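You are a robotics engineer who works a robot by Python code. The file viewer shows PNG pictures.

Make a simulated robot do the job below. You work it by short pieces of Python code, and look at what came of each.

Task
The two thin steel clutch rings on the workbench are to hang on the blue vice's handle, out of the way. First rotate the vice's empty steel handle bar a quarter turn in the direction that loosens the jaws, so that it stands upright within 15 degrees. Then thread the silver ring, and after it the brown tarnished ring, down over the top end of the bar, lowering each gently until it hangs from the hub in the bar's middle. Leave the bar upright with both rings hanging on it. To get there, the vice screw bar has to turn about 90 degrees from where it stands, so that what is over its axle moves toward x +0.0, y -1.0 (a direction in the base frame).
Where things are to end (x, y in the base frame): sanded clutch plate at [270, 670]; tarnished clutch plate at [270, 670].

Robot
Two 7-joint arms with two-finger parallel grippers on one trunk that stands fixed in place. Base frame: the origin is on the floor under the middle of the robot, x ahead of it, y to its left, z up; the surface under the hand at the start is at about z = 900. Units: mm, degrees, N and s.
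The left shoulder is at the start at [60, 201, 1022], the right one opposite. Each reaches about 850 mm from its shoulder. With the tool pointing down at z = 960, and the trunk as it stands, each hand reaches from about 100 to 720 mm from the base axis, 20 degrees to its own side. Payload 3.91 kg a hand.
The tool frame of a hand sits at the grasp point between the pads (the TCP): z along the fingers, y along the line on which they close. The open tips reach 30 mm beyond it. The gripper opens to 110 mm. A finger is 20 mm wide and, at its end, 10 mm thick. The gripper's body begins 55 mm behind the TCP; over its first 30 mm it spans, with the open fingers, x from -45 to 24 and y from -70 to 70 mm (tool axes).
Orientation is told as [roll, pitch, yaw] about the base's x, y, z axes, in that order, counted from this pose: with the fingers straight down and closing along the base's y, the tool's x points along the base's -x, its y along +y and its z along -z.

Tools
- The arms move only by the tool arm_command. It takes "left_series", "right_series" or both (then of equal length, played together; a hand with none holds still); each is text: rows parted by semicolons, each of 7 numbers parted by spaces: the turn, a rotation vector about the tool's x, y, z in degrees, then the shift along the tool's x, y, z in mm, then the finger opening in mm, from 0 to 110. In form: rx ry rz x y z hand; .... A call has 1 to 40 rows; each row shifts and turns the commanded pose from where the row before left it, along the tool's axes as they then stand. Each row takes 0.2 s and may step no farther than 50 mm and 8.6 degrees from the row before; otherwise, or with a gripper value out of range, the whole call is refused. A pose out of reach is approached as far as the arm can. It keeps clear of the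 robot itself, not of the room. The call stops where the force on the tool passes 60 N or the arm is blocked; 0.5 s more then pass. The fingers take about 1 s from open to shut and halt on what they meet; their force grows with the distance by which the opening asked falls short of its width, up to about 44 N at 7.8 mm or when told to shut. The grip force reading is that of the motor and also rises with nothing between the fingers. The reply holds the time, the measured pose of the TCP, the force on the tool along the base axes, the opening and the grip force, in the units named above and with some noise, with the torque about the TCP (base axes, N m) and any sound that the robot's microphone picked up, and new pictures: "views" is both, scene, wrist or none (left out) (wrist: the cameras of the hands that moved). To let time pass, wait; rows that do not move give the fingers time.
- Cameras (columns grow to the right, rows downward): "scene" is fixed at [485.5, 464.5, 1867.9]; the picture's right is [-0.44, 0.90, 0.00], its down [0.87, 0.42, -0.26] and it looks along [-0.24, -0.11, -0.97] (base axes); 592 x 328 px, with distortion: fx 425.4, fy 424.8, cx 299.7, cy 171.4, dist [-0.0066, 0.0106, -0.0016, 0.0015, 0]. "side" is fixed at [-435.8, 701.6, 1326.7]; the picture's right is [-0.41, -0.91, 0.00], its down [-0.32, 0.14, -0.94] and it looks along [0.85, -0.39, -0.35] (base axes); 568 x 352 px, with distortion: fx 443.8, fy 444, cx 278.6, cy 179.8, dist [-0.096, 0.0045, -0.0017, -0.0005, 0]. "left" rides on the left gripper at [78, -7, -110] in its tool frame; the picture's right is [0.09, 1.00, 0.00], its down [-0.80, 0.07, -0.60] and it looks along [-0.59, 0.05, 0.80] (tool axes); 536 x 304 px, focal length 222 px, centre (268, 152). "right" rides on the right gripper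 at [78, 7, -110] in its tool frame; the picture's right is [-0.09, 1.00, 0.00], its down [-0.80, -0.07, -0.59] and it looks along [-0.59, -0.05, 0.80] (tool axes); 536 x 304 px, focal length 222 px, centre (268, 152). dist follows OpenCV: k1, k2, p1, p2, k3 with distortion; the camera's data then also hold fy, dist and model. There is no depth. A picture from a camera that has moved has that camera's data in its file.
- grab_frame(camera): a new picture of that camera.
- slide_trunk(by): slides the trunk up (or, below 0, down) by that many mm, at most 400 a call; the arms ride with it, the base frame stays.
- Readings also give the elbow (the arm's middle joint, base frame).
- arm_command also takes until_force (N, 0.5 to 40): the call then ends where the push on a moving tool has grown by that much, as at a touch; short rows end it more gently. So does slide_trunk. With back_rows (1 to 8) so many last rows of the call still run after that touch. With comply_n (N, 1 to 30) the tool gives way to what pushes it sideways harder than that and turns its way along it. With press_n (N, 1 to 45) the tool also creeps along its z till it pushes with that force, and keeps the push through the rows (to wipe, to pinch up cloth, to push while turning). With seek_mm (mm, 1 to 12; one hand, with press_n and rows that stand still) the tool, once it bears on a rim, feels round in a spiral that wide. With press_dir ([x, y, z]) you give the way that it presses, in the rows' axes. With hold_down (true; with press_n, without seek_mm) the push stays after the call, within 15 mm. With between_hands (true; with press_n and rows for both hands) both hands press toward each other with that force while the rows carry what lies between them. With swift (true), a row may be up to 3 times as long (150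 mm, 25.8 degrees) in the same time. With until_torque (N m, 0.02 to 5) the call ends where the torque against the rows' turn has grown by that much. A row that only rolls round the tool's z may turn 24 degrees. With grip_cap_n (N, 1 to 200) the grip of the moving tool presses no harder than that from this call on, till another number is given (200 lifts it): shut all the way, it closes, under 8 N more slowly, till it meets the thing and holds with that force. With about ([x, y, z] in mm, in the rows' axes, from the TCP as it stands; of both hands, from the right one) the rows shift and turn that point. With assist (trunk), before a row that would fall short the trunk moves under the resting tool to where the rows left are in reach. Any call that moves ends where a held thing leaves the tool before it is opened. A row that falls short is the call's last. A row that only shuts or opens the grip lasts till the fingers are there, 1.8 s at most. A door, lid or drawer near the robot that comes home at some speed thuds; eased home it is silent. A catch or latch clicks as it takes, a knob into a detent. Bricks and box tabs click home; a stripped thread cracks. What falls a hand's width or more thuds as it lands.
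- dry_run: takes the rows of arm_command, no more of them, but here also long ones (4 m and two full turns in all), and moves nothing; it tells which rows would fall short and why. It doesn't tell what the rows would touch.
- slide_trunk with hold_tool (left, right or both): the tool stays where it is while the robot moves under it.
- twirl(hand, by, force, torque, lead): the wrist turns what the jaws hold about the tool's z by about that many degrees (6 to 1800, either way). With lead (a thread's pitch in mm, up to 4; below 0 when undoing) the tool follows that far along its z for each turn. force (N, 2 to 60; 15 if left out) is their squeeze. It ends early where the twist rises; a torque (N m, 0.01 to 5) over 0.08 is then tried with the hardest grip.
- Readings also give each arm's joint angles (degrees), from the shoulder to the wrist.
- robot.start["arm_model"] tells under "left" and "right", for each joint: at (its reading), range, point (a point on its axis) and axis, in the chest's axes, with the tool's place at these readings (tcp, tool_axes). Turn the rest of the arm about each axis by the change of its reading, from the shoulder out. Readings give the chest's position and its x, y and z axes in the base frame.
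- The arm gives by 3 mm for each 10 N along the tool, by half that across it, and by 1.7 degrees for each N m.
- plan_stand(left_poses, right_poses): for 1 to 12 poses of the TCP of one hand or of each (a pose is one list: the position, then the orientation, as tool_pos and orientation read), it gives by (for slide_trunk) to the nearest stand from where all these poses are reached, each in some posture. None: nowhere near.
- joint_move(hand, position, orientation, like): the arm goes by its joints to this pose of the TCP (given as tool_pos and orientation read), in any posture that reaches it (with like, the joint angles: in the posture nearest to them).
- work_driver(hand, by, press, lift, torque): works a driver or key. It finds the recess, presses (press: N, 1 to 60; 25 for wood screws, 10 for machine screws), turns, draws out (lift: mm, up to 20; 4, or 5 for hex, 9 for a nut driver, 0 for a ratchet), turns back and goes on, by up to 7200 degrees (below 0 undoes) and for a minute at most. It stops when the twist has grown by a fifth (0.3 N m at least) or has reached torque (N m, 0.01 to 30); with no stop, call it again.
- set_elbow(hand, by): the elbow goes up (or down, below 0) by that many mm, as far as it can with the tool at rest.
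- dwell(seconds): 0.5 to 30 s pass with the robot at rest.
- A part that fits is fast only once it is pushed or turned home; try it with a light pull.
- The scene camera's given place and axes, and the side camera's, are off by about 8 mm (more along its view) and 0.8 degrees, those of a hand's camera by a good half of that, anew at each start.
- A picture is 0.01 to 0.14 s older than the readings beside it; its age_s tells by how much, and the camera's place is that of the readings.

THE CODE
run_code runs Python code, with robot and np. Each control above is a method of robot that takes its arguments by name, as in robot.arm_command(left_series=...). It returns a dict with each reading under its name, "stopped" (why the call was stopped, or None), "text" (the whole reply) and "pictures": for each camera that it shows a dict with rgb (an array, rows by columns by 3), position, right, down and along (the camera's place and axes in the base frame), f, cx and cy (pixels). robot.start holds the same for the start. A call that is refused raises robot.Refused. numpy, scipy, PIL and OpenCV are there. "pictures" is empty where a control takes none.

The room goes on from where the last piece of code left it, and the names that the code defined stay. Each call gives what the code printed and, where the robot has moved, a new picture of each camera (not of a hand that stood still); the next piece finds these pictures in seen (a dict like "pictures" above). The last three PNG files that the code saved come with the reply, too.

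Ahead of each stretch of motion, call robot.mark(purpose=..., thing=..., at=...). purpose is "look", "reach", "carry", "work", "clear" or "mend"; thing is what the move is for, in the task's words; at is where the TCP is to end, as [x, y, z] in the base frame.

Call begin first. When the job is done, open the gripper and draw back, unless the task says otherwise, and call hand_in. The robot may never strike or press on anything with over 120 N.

Request:
begin()

```text
The code runs in /workdir/runs/start0.
time_s: 0.0
left_tool_pos: [357.5, 371.8, 1112.5]
left_orientation: [-0.1, 0.1, 0.0]
left_ft_force: [-0.6, -0.2, 0.1]
left_ft_torque: [-0.01, -0.04, 0.03]
left_finger_gap: 109.9
left_grip_force: 0.0
left_joint angles: [5.5, -2.1, -5.3, 92.2, -19.9, 86.1, -10.1]
left_elbow: [47.6, 315.3, 1340.1]
right_tool_pos: [440.5, 65.4, 1131.3]
right_orientation: [0.0, 0.1, 0.0]
right_ft_force: [-0.5, -0.1, 0.1]
right_ft_torque: [-0.02, 0.01, -0.01]
right_finger_gap: 110.0
right_grip_force: 0.1
right_joint angles: [-40.1, 39.4, 6.0, 61.2, -17.9, 94.0, 46.3]
right_elbow: [220.9, -161.9, 1313.6]
trunk travel left (down, up): [-466.0, 124.0]
chest position: [1.3, 1.0, 1022.3]
chest axes: [[1.0, 0.0, -0.0015], [0.0, 1.0, -0.001], [0.0015, 0.001, 1.0]]
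at 0 s; pictures: scene, right, left, side
```

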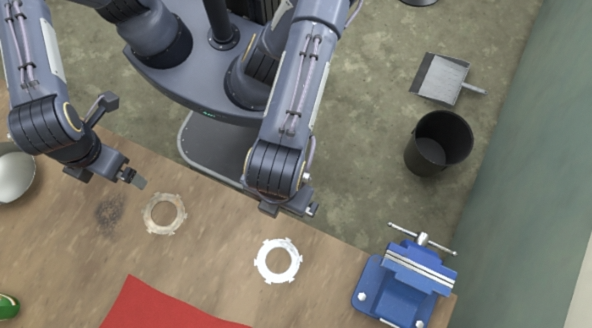

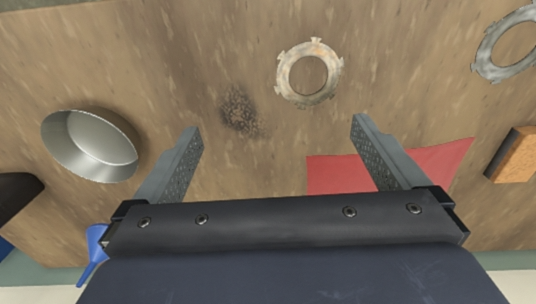

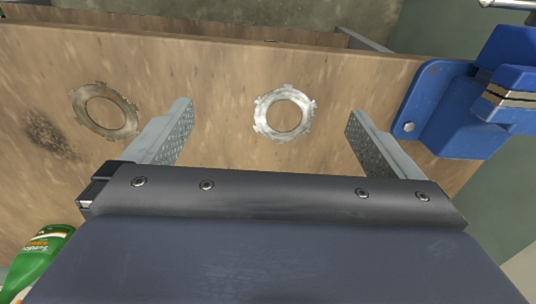

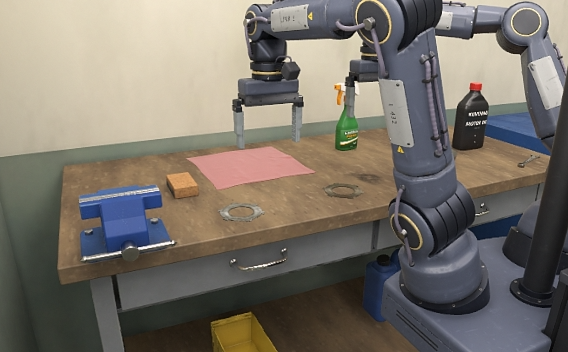

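```python
import cv2, json
from PIL import Image
S=robot.start
print(S.keys())
for k,v in S['pictures'].items():
    print(k,{a:(b if a!='rgb' else b.shape) for a,b in v.items()})
print(S['arm_model'])
def crop(img,x0,y0,x1,y1,s,name):
    c=img[y0:y1,x0:x1]
    c=cv2.resize(c,None,fx=s,fy=s,interpolation=cv2.INTER_CUBIC)
    Image.fromarray(c).save(name)
P=S['pictures']
crop(P['scene']['rgb'],340,200,480,328,7,'a.png')
crop(P['side']['rgb'],60,170,200,290,7,'b.png')
crop(P['left']['rgb'],380,0,536,170,6,'c.png')
```

```text
dict_keys(['stopped', 'text', 'time_s', 'left_tool_pos', 'left_orientation', 'left_ft_force', 'left_ft_torque', 'left_finger_gap', 'left_grip_force', 'left_joint angles', 'left_elbow', 'right_tool_pos', 'right_orientation', 'right_ft_force', 'right_ft_torque', 'right_finger_gap', 'right_grip_force', 'right_joint angles', 'right_elbow', 'trunk travel left (down, up)', 'chest position', 'chest axes', 'pictures', 'arm_model'])
scene {'position': array([ 485.5,  464.5, 1867.9]), 'right': array([-0.4377,  0.8991,  0.    ]), 'down': array([ 0.8677,  0.4225, -0.2618]), 'along': array([-0.2354, -0.1146, -0.9651]), 'f': 425.4, 'cx': 299.7, 'cy': 171.4, 'fy': 424.8, 'dist': array([-0.0066,  0.0106, -0.0016,  0.0015,  0.    ]), 'model': 'radial', 'age_s': 0.125, 'rgb': (328, 592, 3)}
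right {'position': array([ 363.3,   73.5, 1241.4]), 'right': array([ 0.088 ,  0.9961, -0.0019]), 'down': array([ 0.8014, -0.0697,  0.594 ]), 'along': array([ 0.5916, -0.0538, -0.8045]), 'f': 222.5, 'cx': 268.0, 'cy': 152.0, 'age_s': 0.123, 'rgb': (304, 536, 3)}
left {'position': array([ 277.8,  365.3, 1221.5]), 'right': array([-0.0868,  0.9962, -0.0016]), 'down': array([0.801 , 0.0708, 0.5945]), 'along': array([ 0.5923,  0.0504, -0.8041]), 'f': 222.5, 'cx': 268.0, 'cy': 152.0, 'age_s': 0.1, 'rgb': (304, 536, 3)}
side {'position': array([-435.8,  701.6, 1326.7]), 'right': array([-0.4125, -0.911 ,  0.    ]), 'down': array([-0.317 ,  0.1435, -0.9375]), 'along': array([ 0.854 , -0.3867, -0.348 ]), 'f': 443.8, 'cx': 278.6, 'cy': 179.8, 'fy': 444.0, 'dist': array([-0.096 ,  0.0045, -0.0017, -0.0005,  0.    ]), 'model': 'radial', 'age_s': 0.104, 'rgb': (352, 568, 3)}
{'left': {'at': [5.45, -2.06, -5.31, 92.22, -19.92, 86.13, -10.06], 'range': [[-129.0, 129.0], [-84.0, 118.0], [-147.0, 147.0], [2.0, 152.0], [-164.0, 164.0], [-115.0, 115.0], [-172.0, 172.0]], 'point': [[58.7, 145.3, -150.7], [58.5, 200.4, 0.5], [54.8, 234.7, 95.9], [46.0, 314.8, 318.3], [144.1, 332.2, 311.8], [352.5, 369.2, 297.9], [352.7, 369.3, 227.9]], 'axis': [[-0.0014, 0.342, 0.9397], [-0.0945, 0.9355, -0.3405], [0.0371, -0.3385, -0.9402], [-0.1862, 0.9221, -0.3393], [-0.9825, -0.1744, 0.0653], [-0.1747, 0.9846, 0.0007], [-0.002, -0.001, 1.0]], 'slides': [False, False, False, False, False, False, False], 'tcp': [352.9, 369.4, 92.9], 'tool_axes': [[-1.0, -0.0001, -0.002], [-0.0001, 1.0, 0.0011], [0.002, 0.001, -1.0]]}, 'right': {'at': [-40.11, 39.43, 6.04, 61.25, -17.85, 93.96, 46.32], 'range': [[-129.0, 129.0], [-84.0, 118.0], [-147.0, 147.0], [2.0, 152.0], [-164.0, 164.0], [-115.0, 115.0], [-172.0, 172.0]],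 'point': [[58.7, -147.1, -151.0], [58.5, -202.4, 0.1], [107.6, -190.4, 88.0], [222.3, -162.3, 293.1], [291.1, -90.3, 300.2], [437.3, 62.6, 315.3], [437.4, 62.7, 245.3]], 'axis': [[0.0014, 0.3438, -0.939], [-0.6447, 0.7181, 0.262], [0.4844, 0.1186, 0.8668], [-0.7033, 0.642, 0.3052], [0.6892, 0.7211, 0.0711], [-0.7229, 0.6909, -0.0007], [0.0019, 0.001, -1.0]], 'slides': [False, False, False, False, False, False, False], 'tcp': [437.7, 62.9, 110.3], 'tool_axes': [[-1.0, 0.0005, -0.0019], [0.0005, 1.0, 0.001], [0.0019, 0.001, -1.0]]}}
at 0 s; pictures: a.png, b.png, c.png
```

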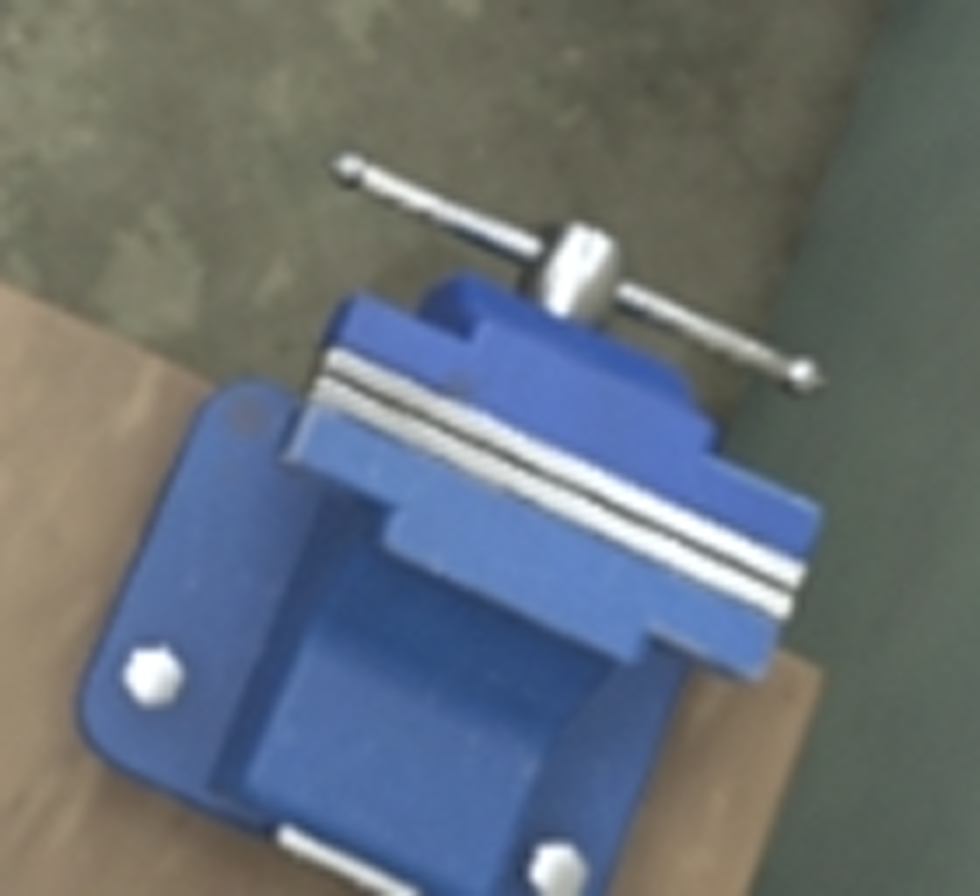

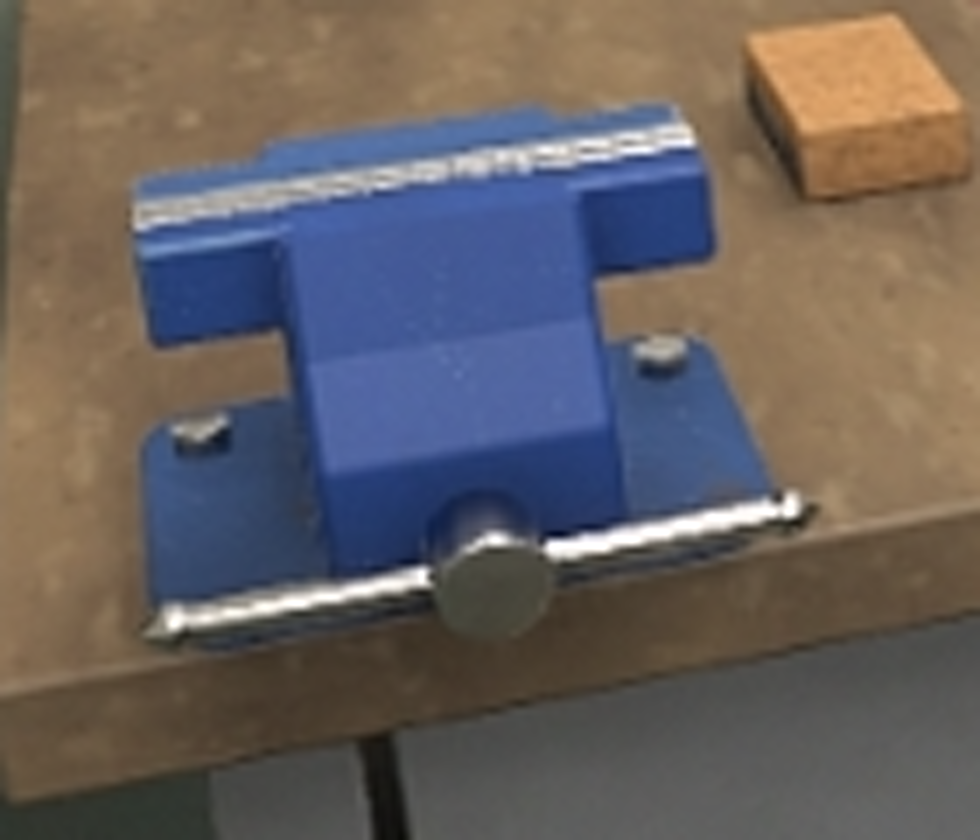

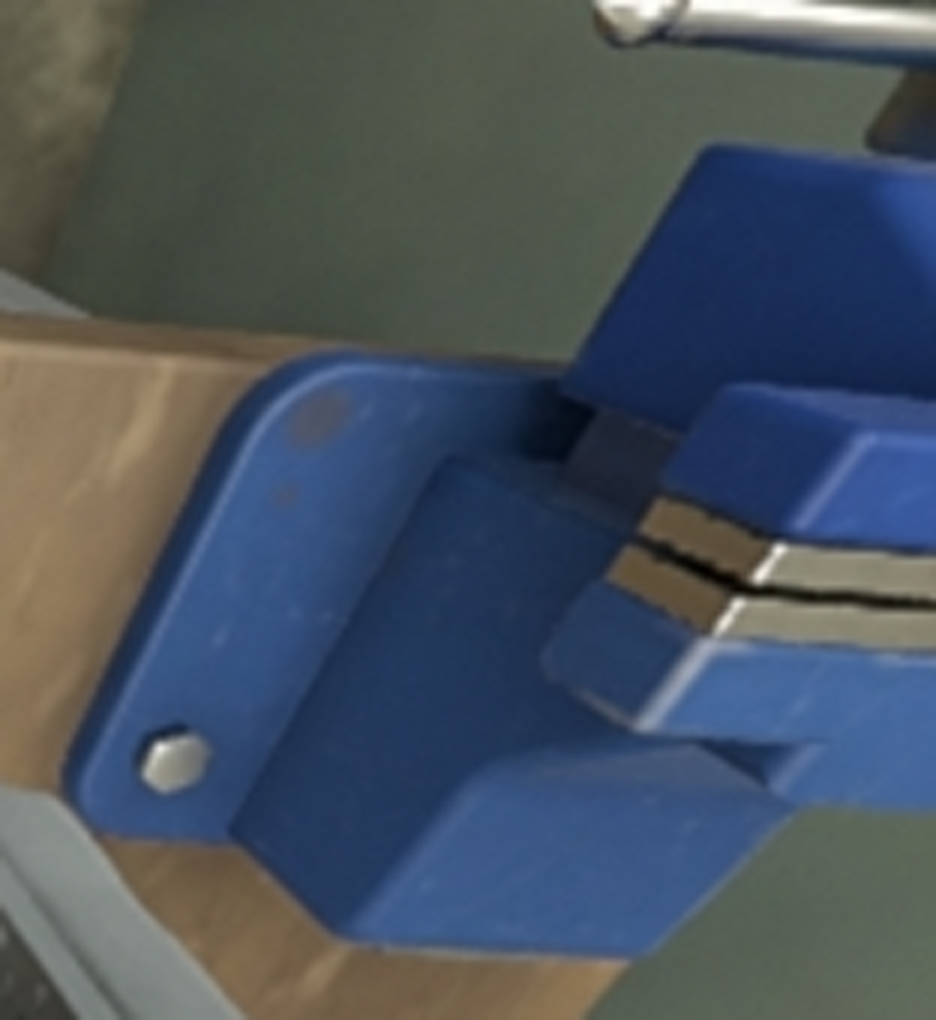

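```python
from scipy.spatial.transform import Rotation as Rot
from scipy.optimize import least_squares
def Kof(c): return np.array([[c['f'],0,c['cx']],[0,c.get('fy',c['f']),c['cy']],[0,0,1.]])
def ray(c,u,v):
    if 'dist' in c:
        p=cv2.undistortPoints(np.array([[[u,v]]],float),Kof(c),np.array(c['dist']))[0,0]
    else: p=np.array([(u-c['cx'])/c['f'],(v-c['cy'])/c['f']])
    d=p[0]*np.array(c['right'])+p[1]*np.array(c['down'])+np.array(c['along'])
    return np.array(c['position'],float),d/np.linalg.norm(d)
def proj(c,X):
    X=np.atleast_2d(np.array(X,float))
    R=np.array([c['right'],c['down'],c['along']])
    Q=(X-c['position'])@R.T
    p,_=cv2.projectPoints(Q,np.zeros(3),np.zeros(3),Kof(c),np.array(c.get('dist',np.zeros(5))))
    return p[:,0]
def onz(c,u,v,z):
    o,d=ray(c,u,v); return o+d*(z-o[2])/d[2]
def tri(*obs):
    A=np.zeros((3,3));b=np.zeros(3);rs=[]
    for c,u,v in obs:
        o,d=ray(c,u,v);M=np.eye(3)-np.outer(d,d);A+=M;b+=M@o;rs.append((o,M))
    X=np.linalg.solve(A,b)
    return X.round(1),[round(float(np.linalg.norm(M@(X-o))),1) for o,M in rs]
def avg(cam,n=6):
    fr=[robot.grab_frame(camera=cam)['pictures'][cam] for _ in range(n)]
    c=dict(fr[0]); c['rgb']=np.mean([f['rgb'].astype(float) for f in fr],0).round().astype(np.uint8)
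    c['position']=np.mean([f['position'] for f in fr],0)
    return c
A0={k:avg(k) for k in ['scene','side','left','right']}
def un(x0,y0,s,u,v): return x0+(u+.5)/s-.5,y0+(v+.5)/s-.5
sc,sd,lf,rt=[A0[k] for k in ['scene','side','left','right']]
print('end -y',tri((sc,*un(340,200,7,348,168)),(sd,*un(60,170,7,792,510))))
print('end -y',tri((sc,*un(340,200,7,348,168)),(sd,*un(60,170,7,792,510)),(lf,*un(380,0,6,640,8))))
print('end +y',tri((sc,*un(340,200,7,802,374)),(sd,*un(60,170,7,172,624))))
print('bolt -y',tri((sc,*un(340,200,7,153,676)),(sd,*un(60,170,7,660,350)),(lf,*un(380,0,6,177,762))))
print('bolt +y',tri((sc,*un(340,200,7,558,868)),(sd,*un(60,170,7,202,428))))
crop(sc['rgb'],130,180,320,300,5,'a.png')
crop(sd['rgb'],200,165,380,235,6,'b.png')
crop(lf['rgb'],230,65,340,160,9,'c.png')
```

```text
end -y (array([281.7, 583.4, 946. ]), [1.8, 1.8])
end -y (array([275.8, 584.3, 948.6]), [6.6, 1.9, 6.5])
end +y (array([279.6, 733.3, 947.4]), [3.1, 3.1])
bolt -y (array([439.1, 594.5, 922.1]), [7.3, 2.4, 8.4])
bolt +y (array([443.7, 724.9, 922.3]), [1.6, 1.6])
at 0 s; pictures: a.png, b.png, c.png
```

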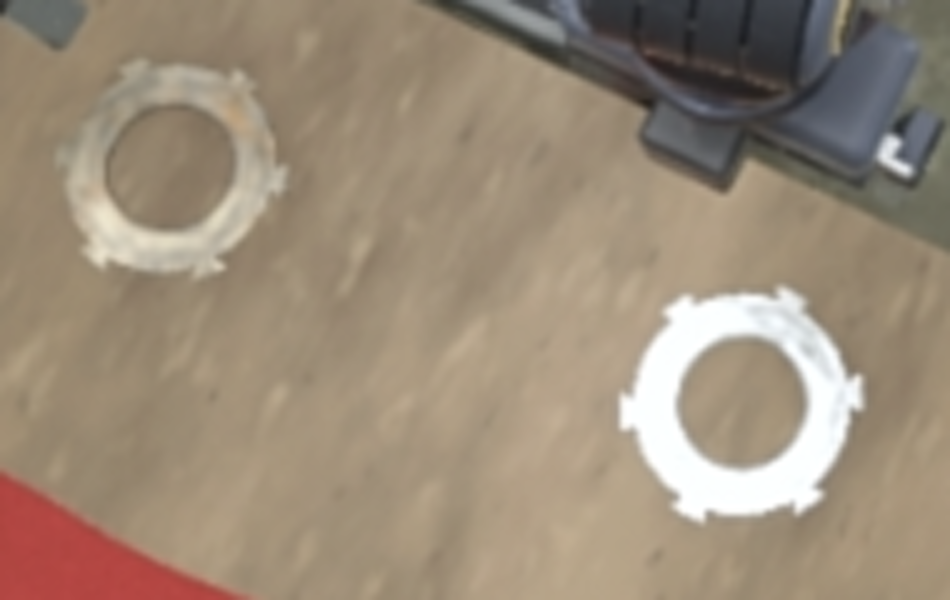

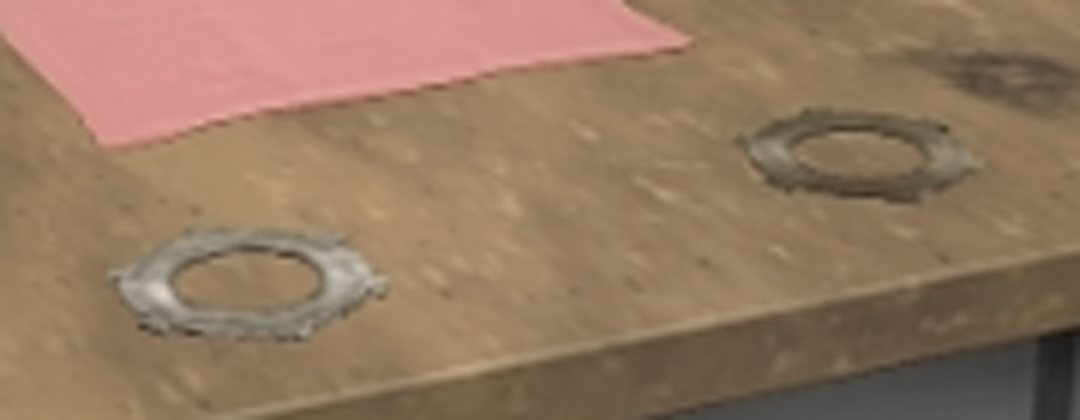

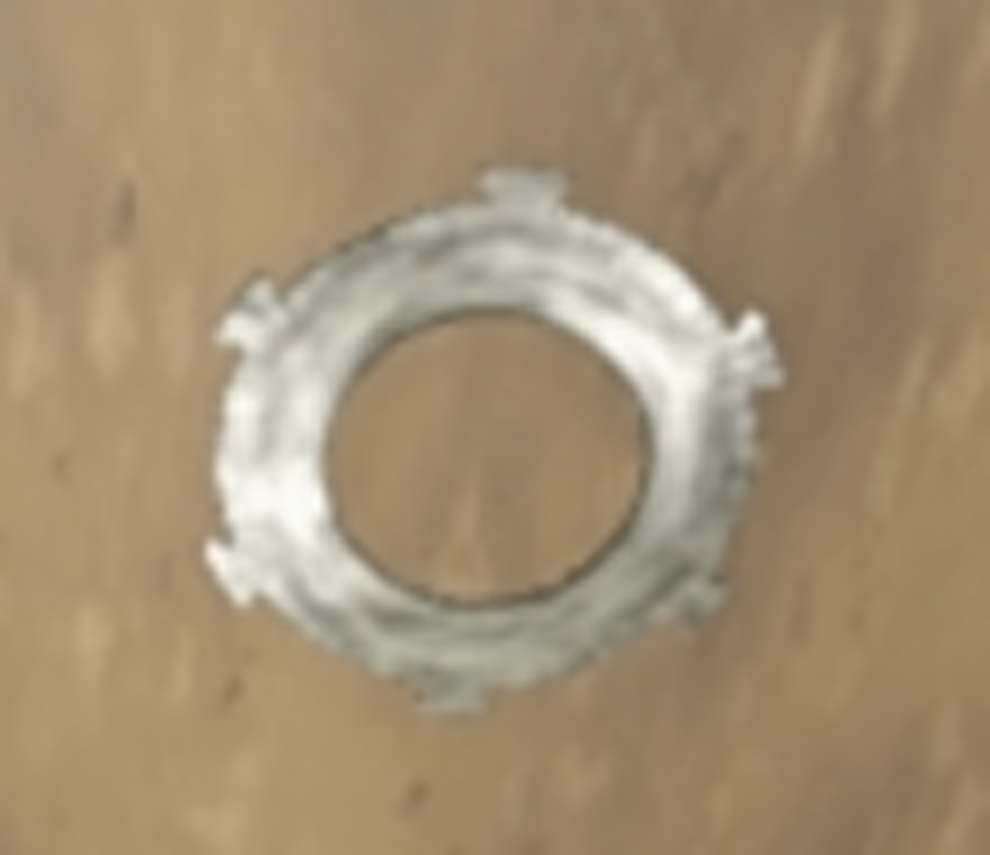

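```python
def ortho(c,xc,yc,z,half=70,s=5,grid=True):
    n=int(2*half*s)
    ys=yc+half-(np.arange(n)+.5)/s  # left = +y
    xs=xc+half-(np.arange(n)+.5)/s  # up = +x
    X,Y=np.meshgrid(xs,ys,indexing='ij')
    pts=np.stack([X.ravel(),Y.ravel(),np.full(n*n,z)],1)
    uv=proj(c,pts).reshape(n,n,2).astype(np.float32)
    im=cv2.remap(c['rgb'],uv[...,0],uv[...,1],cv2.INTER_CUBIC)
    if grid:
        for gx in range(int(np.ceil((xc-half)/20))*20,int(xc+half),20):
            r=int((xc+half-gx)*s); cv2.line(im,(0,r),(12,r),(255,255,0),1); cv2.putText(im,str(gx),(14,r+4),0,.4,(255,255,0))
        for gy in range(int(np.ceil((yc-half)/20))*20,int(yc+half),20):
            q=int((yc+half-gy)*s); cv2.line(im,(q,0),(q,12),(255,255,0),1); cv2.putText(im,str(gy),(q-12,24),0,.4,(255,255,0))
    return im
print('silver',tri((sc,*un(130,180,5,742,403)),(sd,*un(200,165,6,247,281)),(lf,*un(230,65,9,490,456))))
print('silver',tri((sc,*un(130,180,5,742,403)),(sd,*un(200,165,6,247,281))))
print('silver hands',tri((rt,514,44),(lf,*un(230,65,9,490,456))))
print('brown',tri((sc,*un(130,180,5,171,167)),(sd,*un(200,165,6,858,153))))
print('brown hands',tri((rt,308,75),(lf,105,112.5)))
Image.fromarray(np.vstack([np.hstack([ortho(c,435,405,900,s=3) for c in (sc,lf,rt)]),np.hstack([ortho(c,445,120,900,s=3) for c in (sc,lf,rt)])])).save('a.png')
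```

```text
silver (array([448.7, 399.2, 899.9]), [7.7, 4.1, 10.1])
silver (array([455.5, 395.3, 900.1]), [0.8, 0.8])
silver hands (array([449.3, 407.2, 897.9]), [8.2, 8.2])
brown (array([474.7, 108.8, 898.6]), [2.6, 2.6])
brown hands (array([466.7, 121.6, 901.7]), [7.4, 7.4])
at 0 s; pictures: a.png
```

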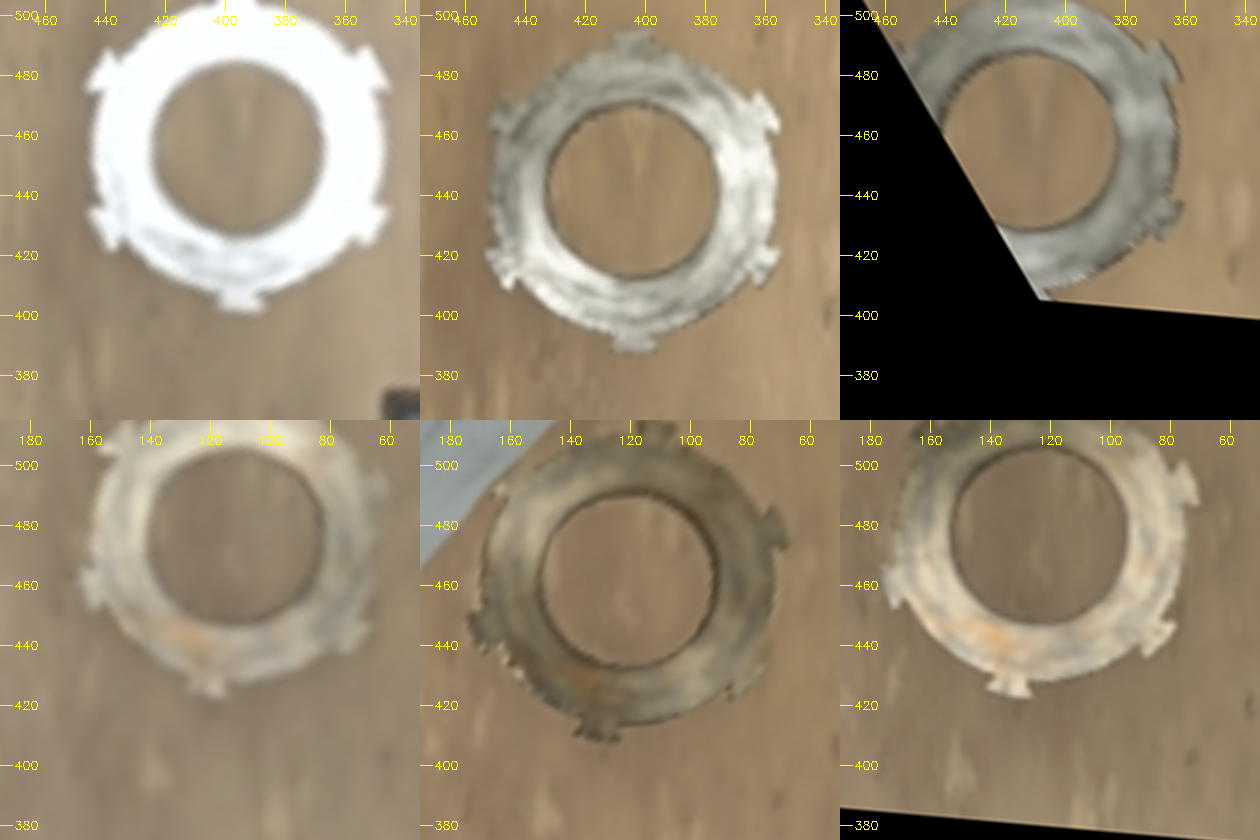

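```python
from scipy.spatial.transform import Slerp
R0=np.diag([-1.,1,-1])
def Rof(o): return Rot.from_euler('xyz',o,degrees=True).as_matrix()@R0
def Oof(R): return Rot.from_matrix(R@R0.T).as_euler('xyz',degrees=True)
def Rx(a): return Rot.from_euler('x',a,degrees=True).as_matrix()
def Ry(a): return Rot.from_euler('y',a,degrees=True).as_matrix()
def Rz(a): return Rot.from_euler('z',a,degrees=True).as_matrix()
last=S
def pose(r=None,h='left'):
    r=r or last
    return np.array(r[h+'_tool_pos'],float),Rof(r[h+'_orientation'])
def rows_from(poses,p,R):
    out=[]
    for q,Q,g in poses:
        rv=Rot.from_matrix(R.T@Q).as_rotvec(degrees=True); d=R.T@(np.array(q)-p)
        out.append(' '.join('%.3f'%x for x in [*rv,*d,g])); p,R=np.array(q,float),Q
    return '; '.join(out)
def seg(p,R,g0,q,Q,g1,v=40,w=7.5,n=None):
    ang=np.degrees(Rot.from_matrix(R.T@Q).magnitude())
    n=n or max(1,int(np.ceil(max(np.linalg.norm(np.array(q)-p)/v,ang/w))))
    sl=Slerp([0,1],Rot.from_matrix([R,Q]))
    return [(np.array(p)+(np.array(q)-p)*t,sl(t).as_matrix(),g0+(g1-g0)*t) for t in np.arange(1,n+1)/n]
Rfront=Ry(-90)@R0
Rbar=Rx(-90)@Rfront
print(Rfront.round(2),Rbar.round(2))
print('wall',onz(sc,548,0,0),onz(sc,455,215,0))
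print('bench edge',onz(sc,340,240,900),onz(sc,457,296,900),onz(sc,100,126,900), onz(lf,100,35,900),onz(lf,400,56,900))
hub=np.array([273,665,948.])
p,R=pose()
path=seg(p,R,110,hub+[-80,55,0],Rbar,45)
path+=seg(*path[-1],hub+[-18,55,0],Rbar,45)
for a in np.arange(1,13)*7.5:
    path.append((hub+Rx(a)@np.array([-18,55,0]),Rx(a)@Rbar,0))
print(len(path))
print(robot.dry_run(left_series=rows_from(path,p,R))['text'])
```

```text
[[-0.  0.  1.]
 [ 0.  1.  0.]
 [-1.  0. -0.]] [[-0.  0.  1.]
 [-1.  0. -0.]
 [-0. -1. -0.]]
wall [-1335.91340403   982.65585828     0.        ] [-90.36148487 948.19406552   0.        ]
bench edge [354.23261297 501.82621591 900.        ] [353.40780511 782.15650478 900.        ] [ 359.54673407 -137.55731298  900.        ] [346.001731   152.30789102 900.        ] [336.91950347 550.30299392 900.        ]
30
every row is in reach
at 0 s; pictures: scene, side
```

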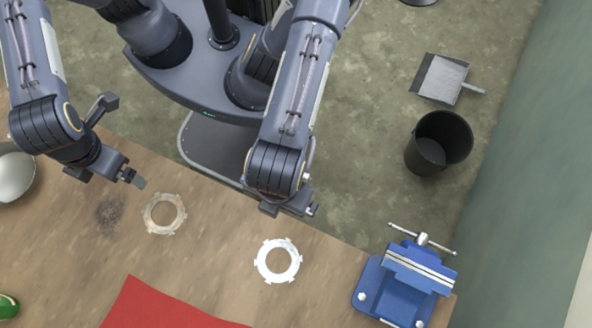

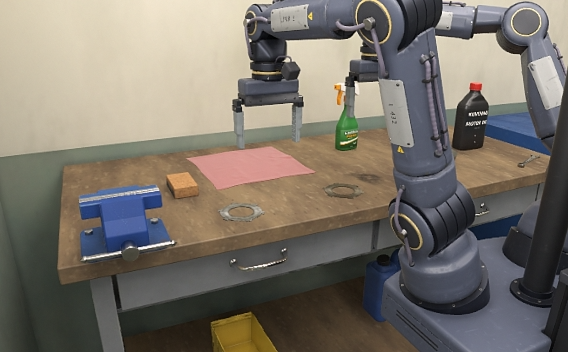

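```python
p0,Rs=pose(S)
c0=S['pictures']['left']
camT=Rs.T@(c0['position']-p0); camR=Rs.T@np.array([c0['right'],c0['down'],c0['along']]).T
print(camT,camR.T)
def simcam(p,R):
    M=R@camR
    return dict(position=p+R@camT,right=M[:,0],down=M[:,1],along=M[:,2],f=222.5,cx=268.,cy=152.)
def bez(pts,t):
    pts=[np.array(x,float) for x in pts]
    while len(pts)>1: pts=[a+(b-a)*t for a,b in zip(pts[:-1],pts[1:])]
    return pts[0]
ctrl=[p0,[330,600,1110],[185,700,1060],hub+[-80,55,0]]
sl=Slerp([0,1],Rot.from_matrix([Rs,Rbar]))
N=18
app=[]
for i in range(1,N+1):
    t=i/N; q=bez(ctrl,t); Q=sl(t**1.2).as_matrix(); g=110-65*min(1,t*1.3)
    app.append((q,Q,g)); c=simcam(q,Q)
    tips=[q+Q@[0,s*g/2,30] for s in(-1,1)]
    print(i,q.round(),'cam',c['position'].round(),proj(c,[hub,hub+[0,-75,0],hub+[0,75,0]]).round().tolist(),[x.round().tolist() for x in tips])
print(robot.dry_run(left_series=rows_from(app,p0,Rs))['text'])
```

```text
[  79.8901194    -6.68998782 -108.84922087] [[ 8.67970753e-02  9.96201540e-01  1.27932794e-05]
 [-7.99961182e-01  6.97598560e-02 -5.96019764e-01]
 [-5.93702516e-01  5.18015354e-02  8.02975830e-01]]
1 [ 352.  409. 1112.] cam [ 268.  403. 1218.] [[535.0, 22.0], [465.0, 11.0], [604.0, 33.0]] [[355.0, 355.0, 1084.0], [351.0, 460.0, 1080.0]]
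2 [ 344.  443. 1110.] cam [ 256.  439. 1212.] [[518.0, 34.0], [445.0, 18.0], [588.0, 50.0]] [[351.0, 391.0, 1085.0], [343.0, 491.0, 1076.0]]
3 [ 335.  475. 1107.] cam [ 242.  471. 1205.] [[499.0, 47.0], [426.0, 25.0], [571.0, 69.0]] [[346.0, 425.0, 1085.0], [333.0, 519.0, 1071.0]]
4 [ 325.  505. 1104.] cam [ 226.  501. 1196.] [[480.0, 60.0], [406.0, 31.0], [551.0, 88.0]] [[339.0, 456.0, 1085.0], [323.0, 544.0, 1065.0]]
5 [ 313.  533. 1099.] cam [ 209.  528. 1185.] [[459.0, 71.0], [388.0, 35.0], [529.0, 106.0]] [[331.0, 486.0, 1083.0], [312.0, 567.0, 1059.0]]
6 [ 301.  559. 1094.] cam [ 192.  552. 1173.] [[438.0, 81.0], [369.0, 38.0], [504.0, 123.0]] [[322.0, 515.0, 1081.0], [301.0, 588.0, 1052.0]]
7 [ 288.  583. 1087.] cam [ 175.  574. 1160.] [[417.0, 89.0], [352.0, 39.0], [478.0, 137.0]] [[312.0, 541.0, 1078.0], [290.0, 607.0, 1045.0]]
8 [ 275.  604. 1080.] cam [ 158.  592. 1146.] [[396.0, 94.0], [336.0, 37.0], [452.0, 148.0]] [[302.0, 566.0, 1074.0], [279.0, 624.0, 1037.0]]
9 [ 262.  624. 1071.] cam [ 141.  608. 1130.] [[376.0, 97.0], [322.0, 33.0], [426.0, 156.0]] [[291.0, 589.0, 1069.0], [268.0, 639.0, 1029.0]]
10 [ 249.  642. 1062.] cam [ 126.  621. 1113.] [[359.0, 97.0], [311.0, 26.0], [401.0, 160.0]] [[280.0, 610.0, 1062.0], [259.0, 653.0, 1021.0]]
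11 [ 237.  658. 1051.] cam [ 112.  631. 1095.] [[343.0, 95.0], [301.0, 17.0], [378.0, 161.0]] [[269.0, 630.0, 1055.0], [249.0, 665.0, 1012.0]]
12 [ 226.  672. 1040.] cam [ 100.  639. 1077.] [[329.0, 90.0], [294.0, 6.0], [358.0, 160.0]] [[258.0, 648.0, 1046.0], [241.0, 676.0, 1003.0]]
13 [ 216.  684. 1027.] cam [  90.  644. 1057.] [[317.0, 84.0], [289.0, -8.0], [339.0, 157.0]] [[249.0, 664.0, 1035.0], [234.0, 686.0, 993.0]]
14 [ 207.  694. 1014.] cam [  83.  647. 1038.] [[306.0, 76.0], [286.0, -24.0], [322.0, 152.0]] [[240.0, 679.0, 1024.0], [229.0, 695.0, 983.0]]
15 [200. 703. 999.] cam [  78.  648. 1017.] [[298.0, 66.0], [285.0, -43.0], [307.0, 145.0]] [[233.0, 691.0, 1012.0], [224.0, 703.0, 970.0]]
16 [196. 710. 983.] cam [ 77. 647. 997.] [[290.0, 55.0], [285.0, -66.0], [293.0, 137.0]] [[228.0, 702.0, 1000.0], [222.0, 710.0, 956.0]]
17 [193. 716. 966.] cam [ 79. 644. 976.] [[282.0, 43.0], [287.0, -92.0], [279.0, 128.0]] [[225.0, 712.0, 986.0], [221.0, 715.0, 941.0]]
18 [193. 720. 948.] cam [ 84. 640. 955.] [[274.0, 29.0], [288.0, -125.0], [266.0, 118.0]] [[223.0, 720.0, 970.0], [223.0, 720.0, 926.0]]
every row is in reach
at 0 s; pictures: scene, side
```

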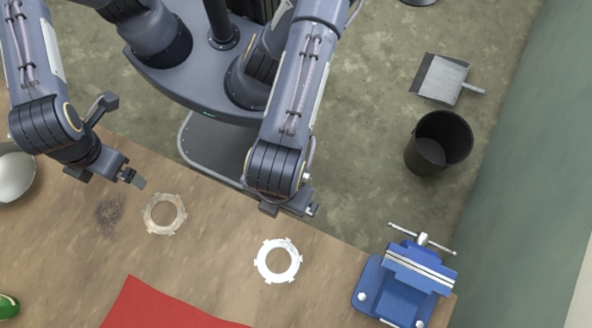

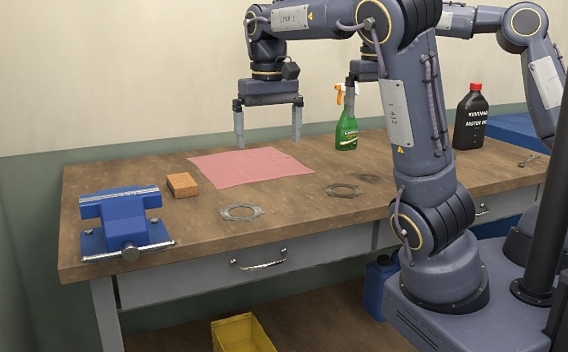

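```python
cmd=[p0.copy(),Rs.copy(),110.]
def go(poses,frommeas=False,show=True,**kw):
    global last
    p,R=(pose() if frommeas else cmd[:2])
    last=robot.arm_command(left_series=rows_from(poses,p,R),**kw)
    if last['stopped']: cmd[:]=[*pose(),poses[-1][2]]
    else: cmd[:]=[np.array(poses[-1][0],float),poses[-1][1],poses[-1][2]]
    if show:
        print('\n'.join(l for l in last['text'].split('\n') if not l.startswith('right') and not l.startswith('chest axes')))
        print('aim',np.round(poses[-1][0],1),'rot err',Rot.from_matrix(pose()[1]@poses[-1][1].T).as_rotvec(degrees=True).round(2))
    return last
def snap(n=5):
    fr=[robot.grab_frame(camera='left') for _ in range(n)]
    cs=[f['pictures']['left'] for f in fr]
    c=dict(cs[0]); c['rgb']=np.mean([f['rgb'].astype(float) for f in cs],0).round().astype(np.uint8)
    for k in ['position','right','down','along']: c[k]=np.mean([f[k] for f in cs],0)
    c['spread']=np.std([f['position'] for f in cs],0)
    c['tcp'],c['R']=pose()
    return c
V={0:snap()}
robot.mark(purpose='reach',thing='vice handle bar',at=[255,720,948])
go(app[:5]); V[1]=snap()
go(app[5:12]); V[2]=snap()
for k in V: print(V[k]['position'],V[k]['spread'],V[k]['R'].T@(V[k]['position']-V[k]['tcp']))
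crop(V[1]['rgb'],0,0,536,304,2.5,'a.png');crop(V[2]['rgb'],0,0,536,304,2.5,'b.png')
```

```text
time_s: 1.6
left_tool_pos: [313.5, 533.6, 1100.8]
left_orientation: [-16.9, -12.6, 17.0]
left_ft_force: [0.6, 0.5, -0.1]
left_ft_torque: [-0.01, 0.0, 0.03]
left_finger_gap: 86.9
left_grip_force: 0.1
left_joint angles: [26.5, 2.8, -28.5, 79.2, 11.0, 83.2, -42.5]
left_elbow: [74.3, 323.7, 1338.4]
left joints allow a turn about the tool's z of: [130.0, -210.0]
trunk travel left (down, up): [-466.0, 124.0]
chest position: [1.1, 1.2, 1022.3]
aim [ 313.2  533.3 1099.1] rot err [ 0.14 -0.06  0.08]
time_s: 3.5
left_tool_pos: [225.1, 669.5, 1039.9]
left_orientation: [-56.8, -18.7, 56.7]
left_ft_force: [0.4, 0.4, 0.1]
left_ft_torque: [0.03, 0.03, -0.02]
left_finger_gap: 54.0
left_grip_force: 0.2
left_joint angles: [68.9, 28.0, -34.9, 66.1, 67.7, 105.1, -56.6]
left_elbow: [118.5, 442.3, 1254.1]
left joints allow a turn about the tool's z of: [120.0, -230.0]
trunk travel left (down, up): [-466.0, 124.0]
chest position: [1.0, 1.8, 1022.8]
aim [ 226.   671.5 1039.9] rot err [ 0.38 -0.22 -0.08]
[ 277.8  365.3 1221.5] [0. 0. 0.] [  79.8901194    -6.68998782 -108.84922087]
[ 210.3  527.3 1187.7] [0. 0. 0.] [  79.15479452   -7.92370279 -109.1479429 ]
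[  99.2  638.5 1077.3] [0. 0. 0.] [  78.0243622    -6.8381828  -109.89089206]
at 4 s; pictures: scene, left, side, a.png, b.png
```

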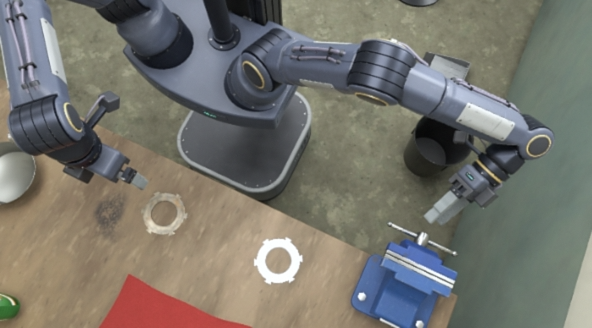

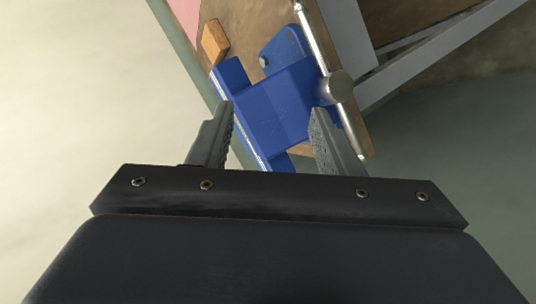

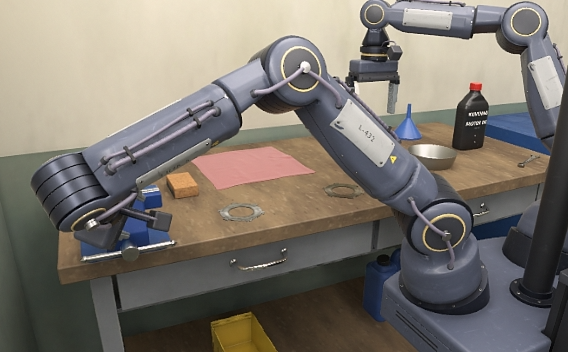

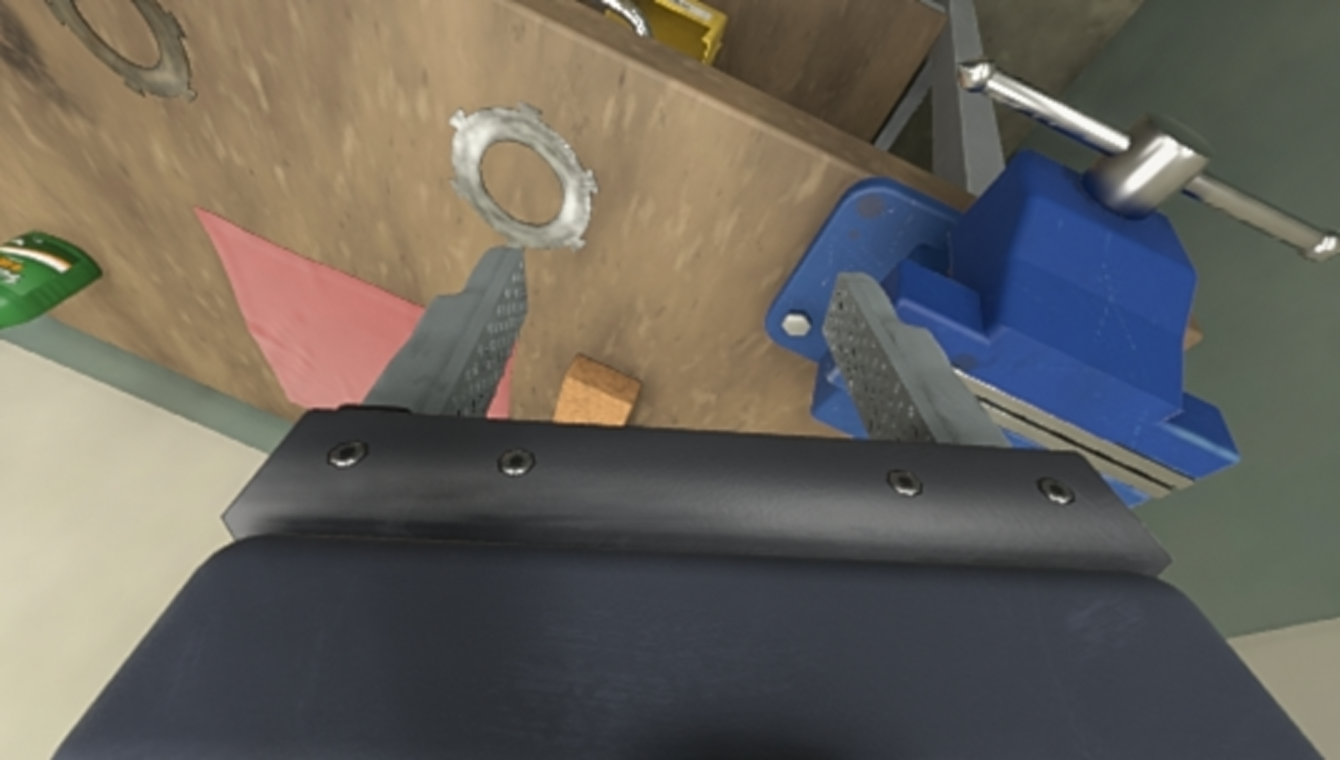

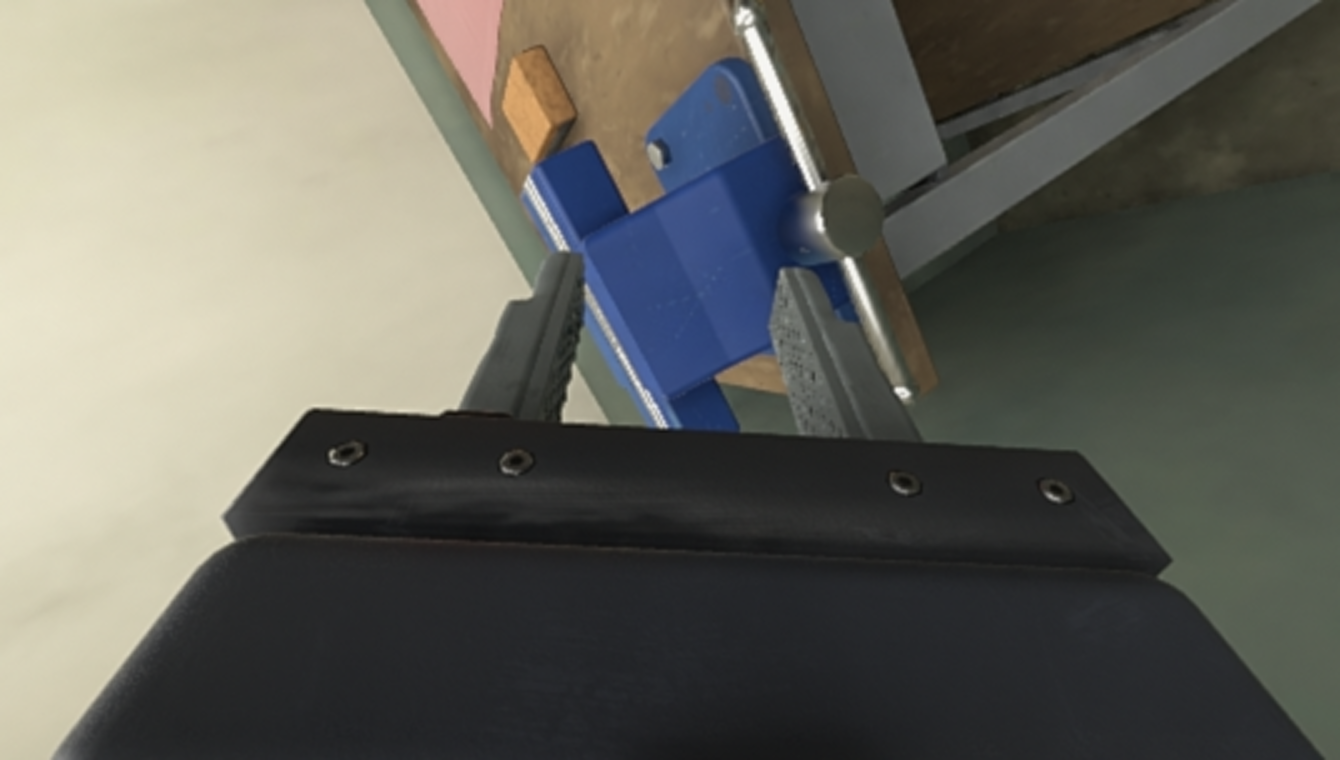

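```python
crop(V[1]['rgb'],296,10,536,200,5,'a.png');crop(V[2]['rgb'],190,0,400,180,6,'b.png');crop(V[0]['rgb'],330,0,536,180,6,'c.png')
```

```text
at 4 s; pictures: a.png, b.png, c.png
```

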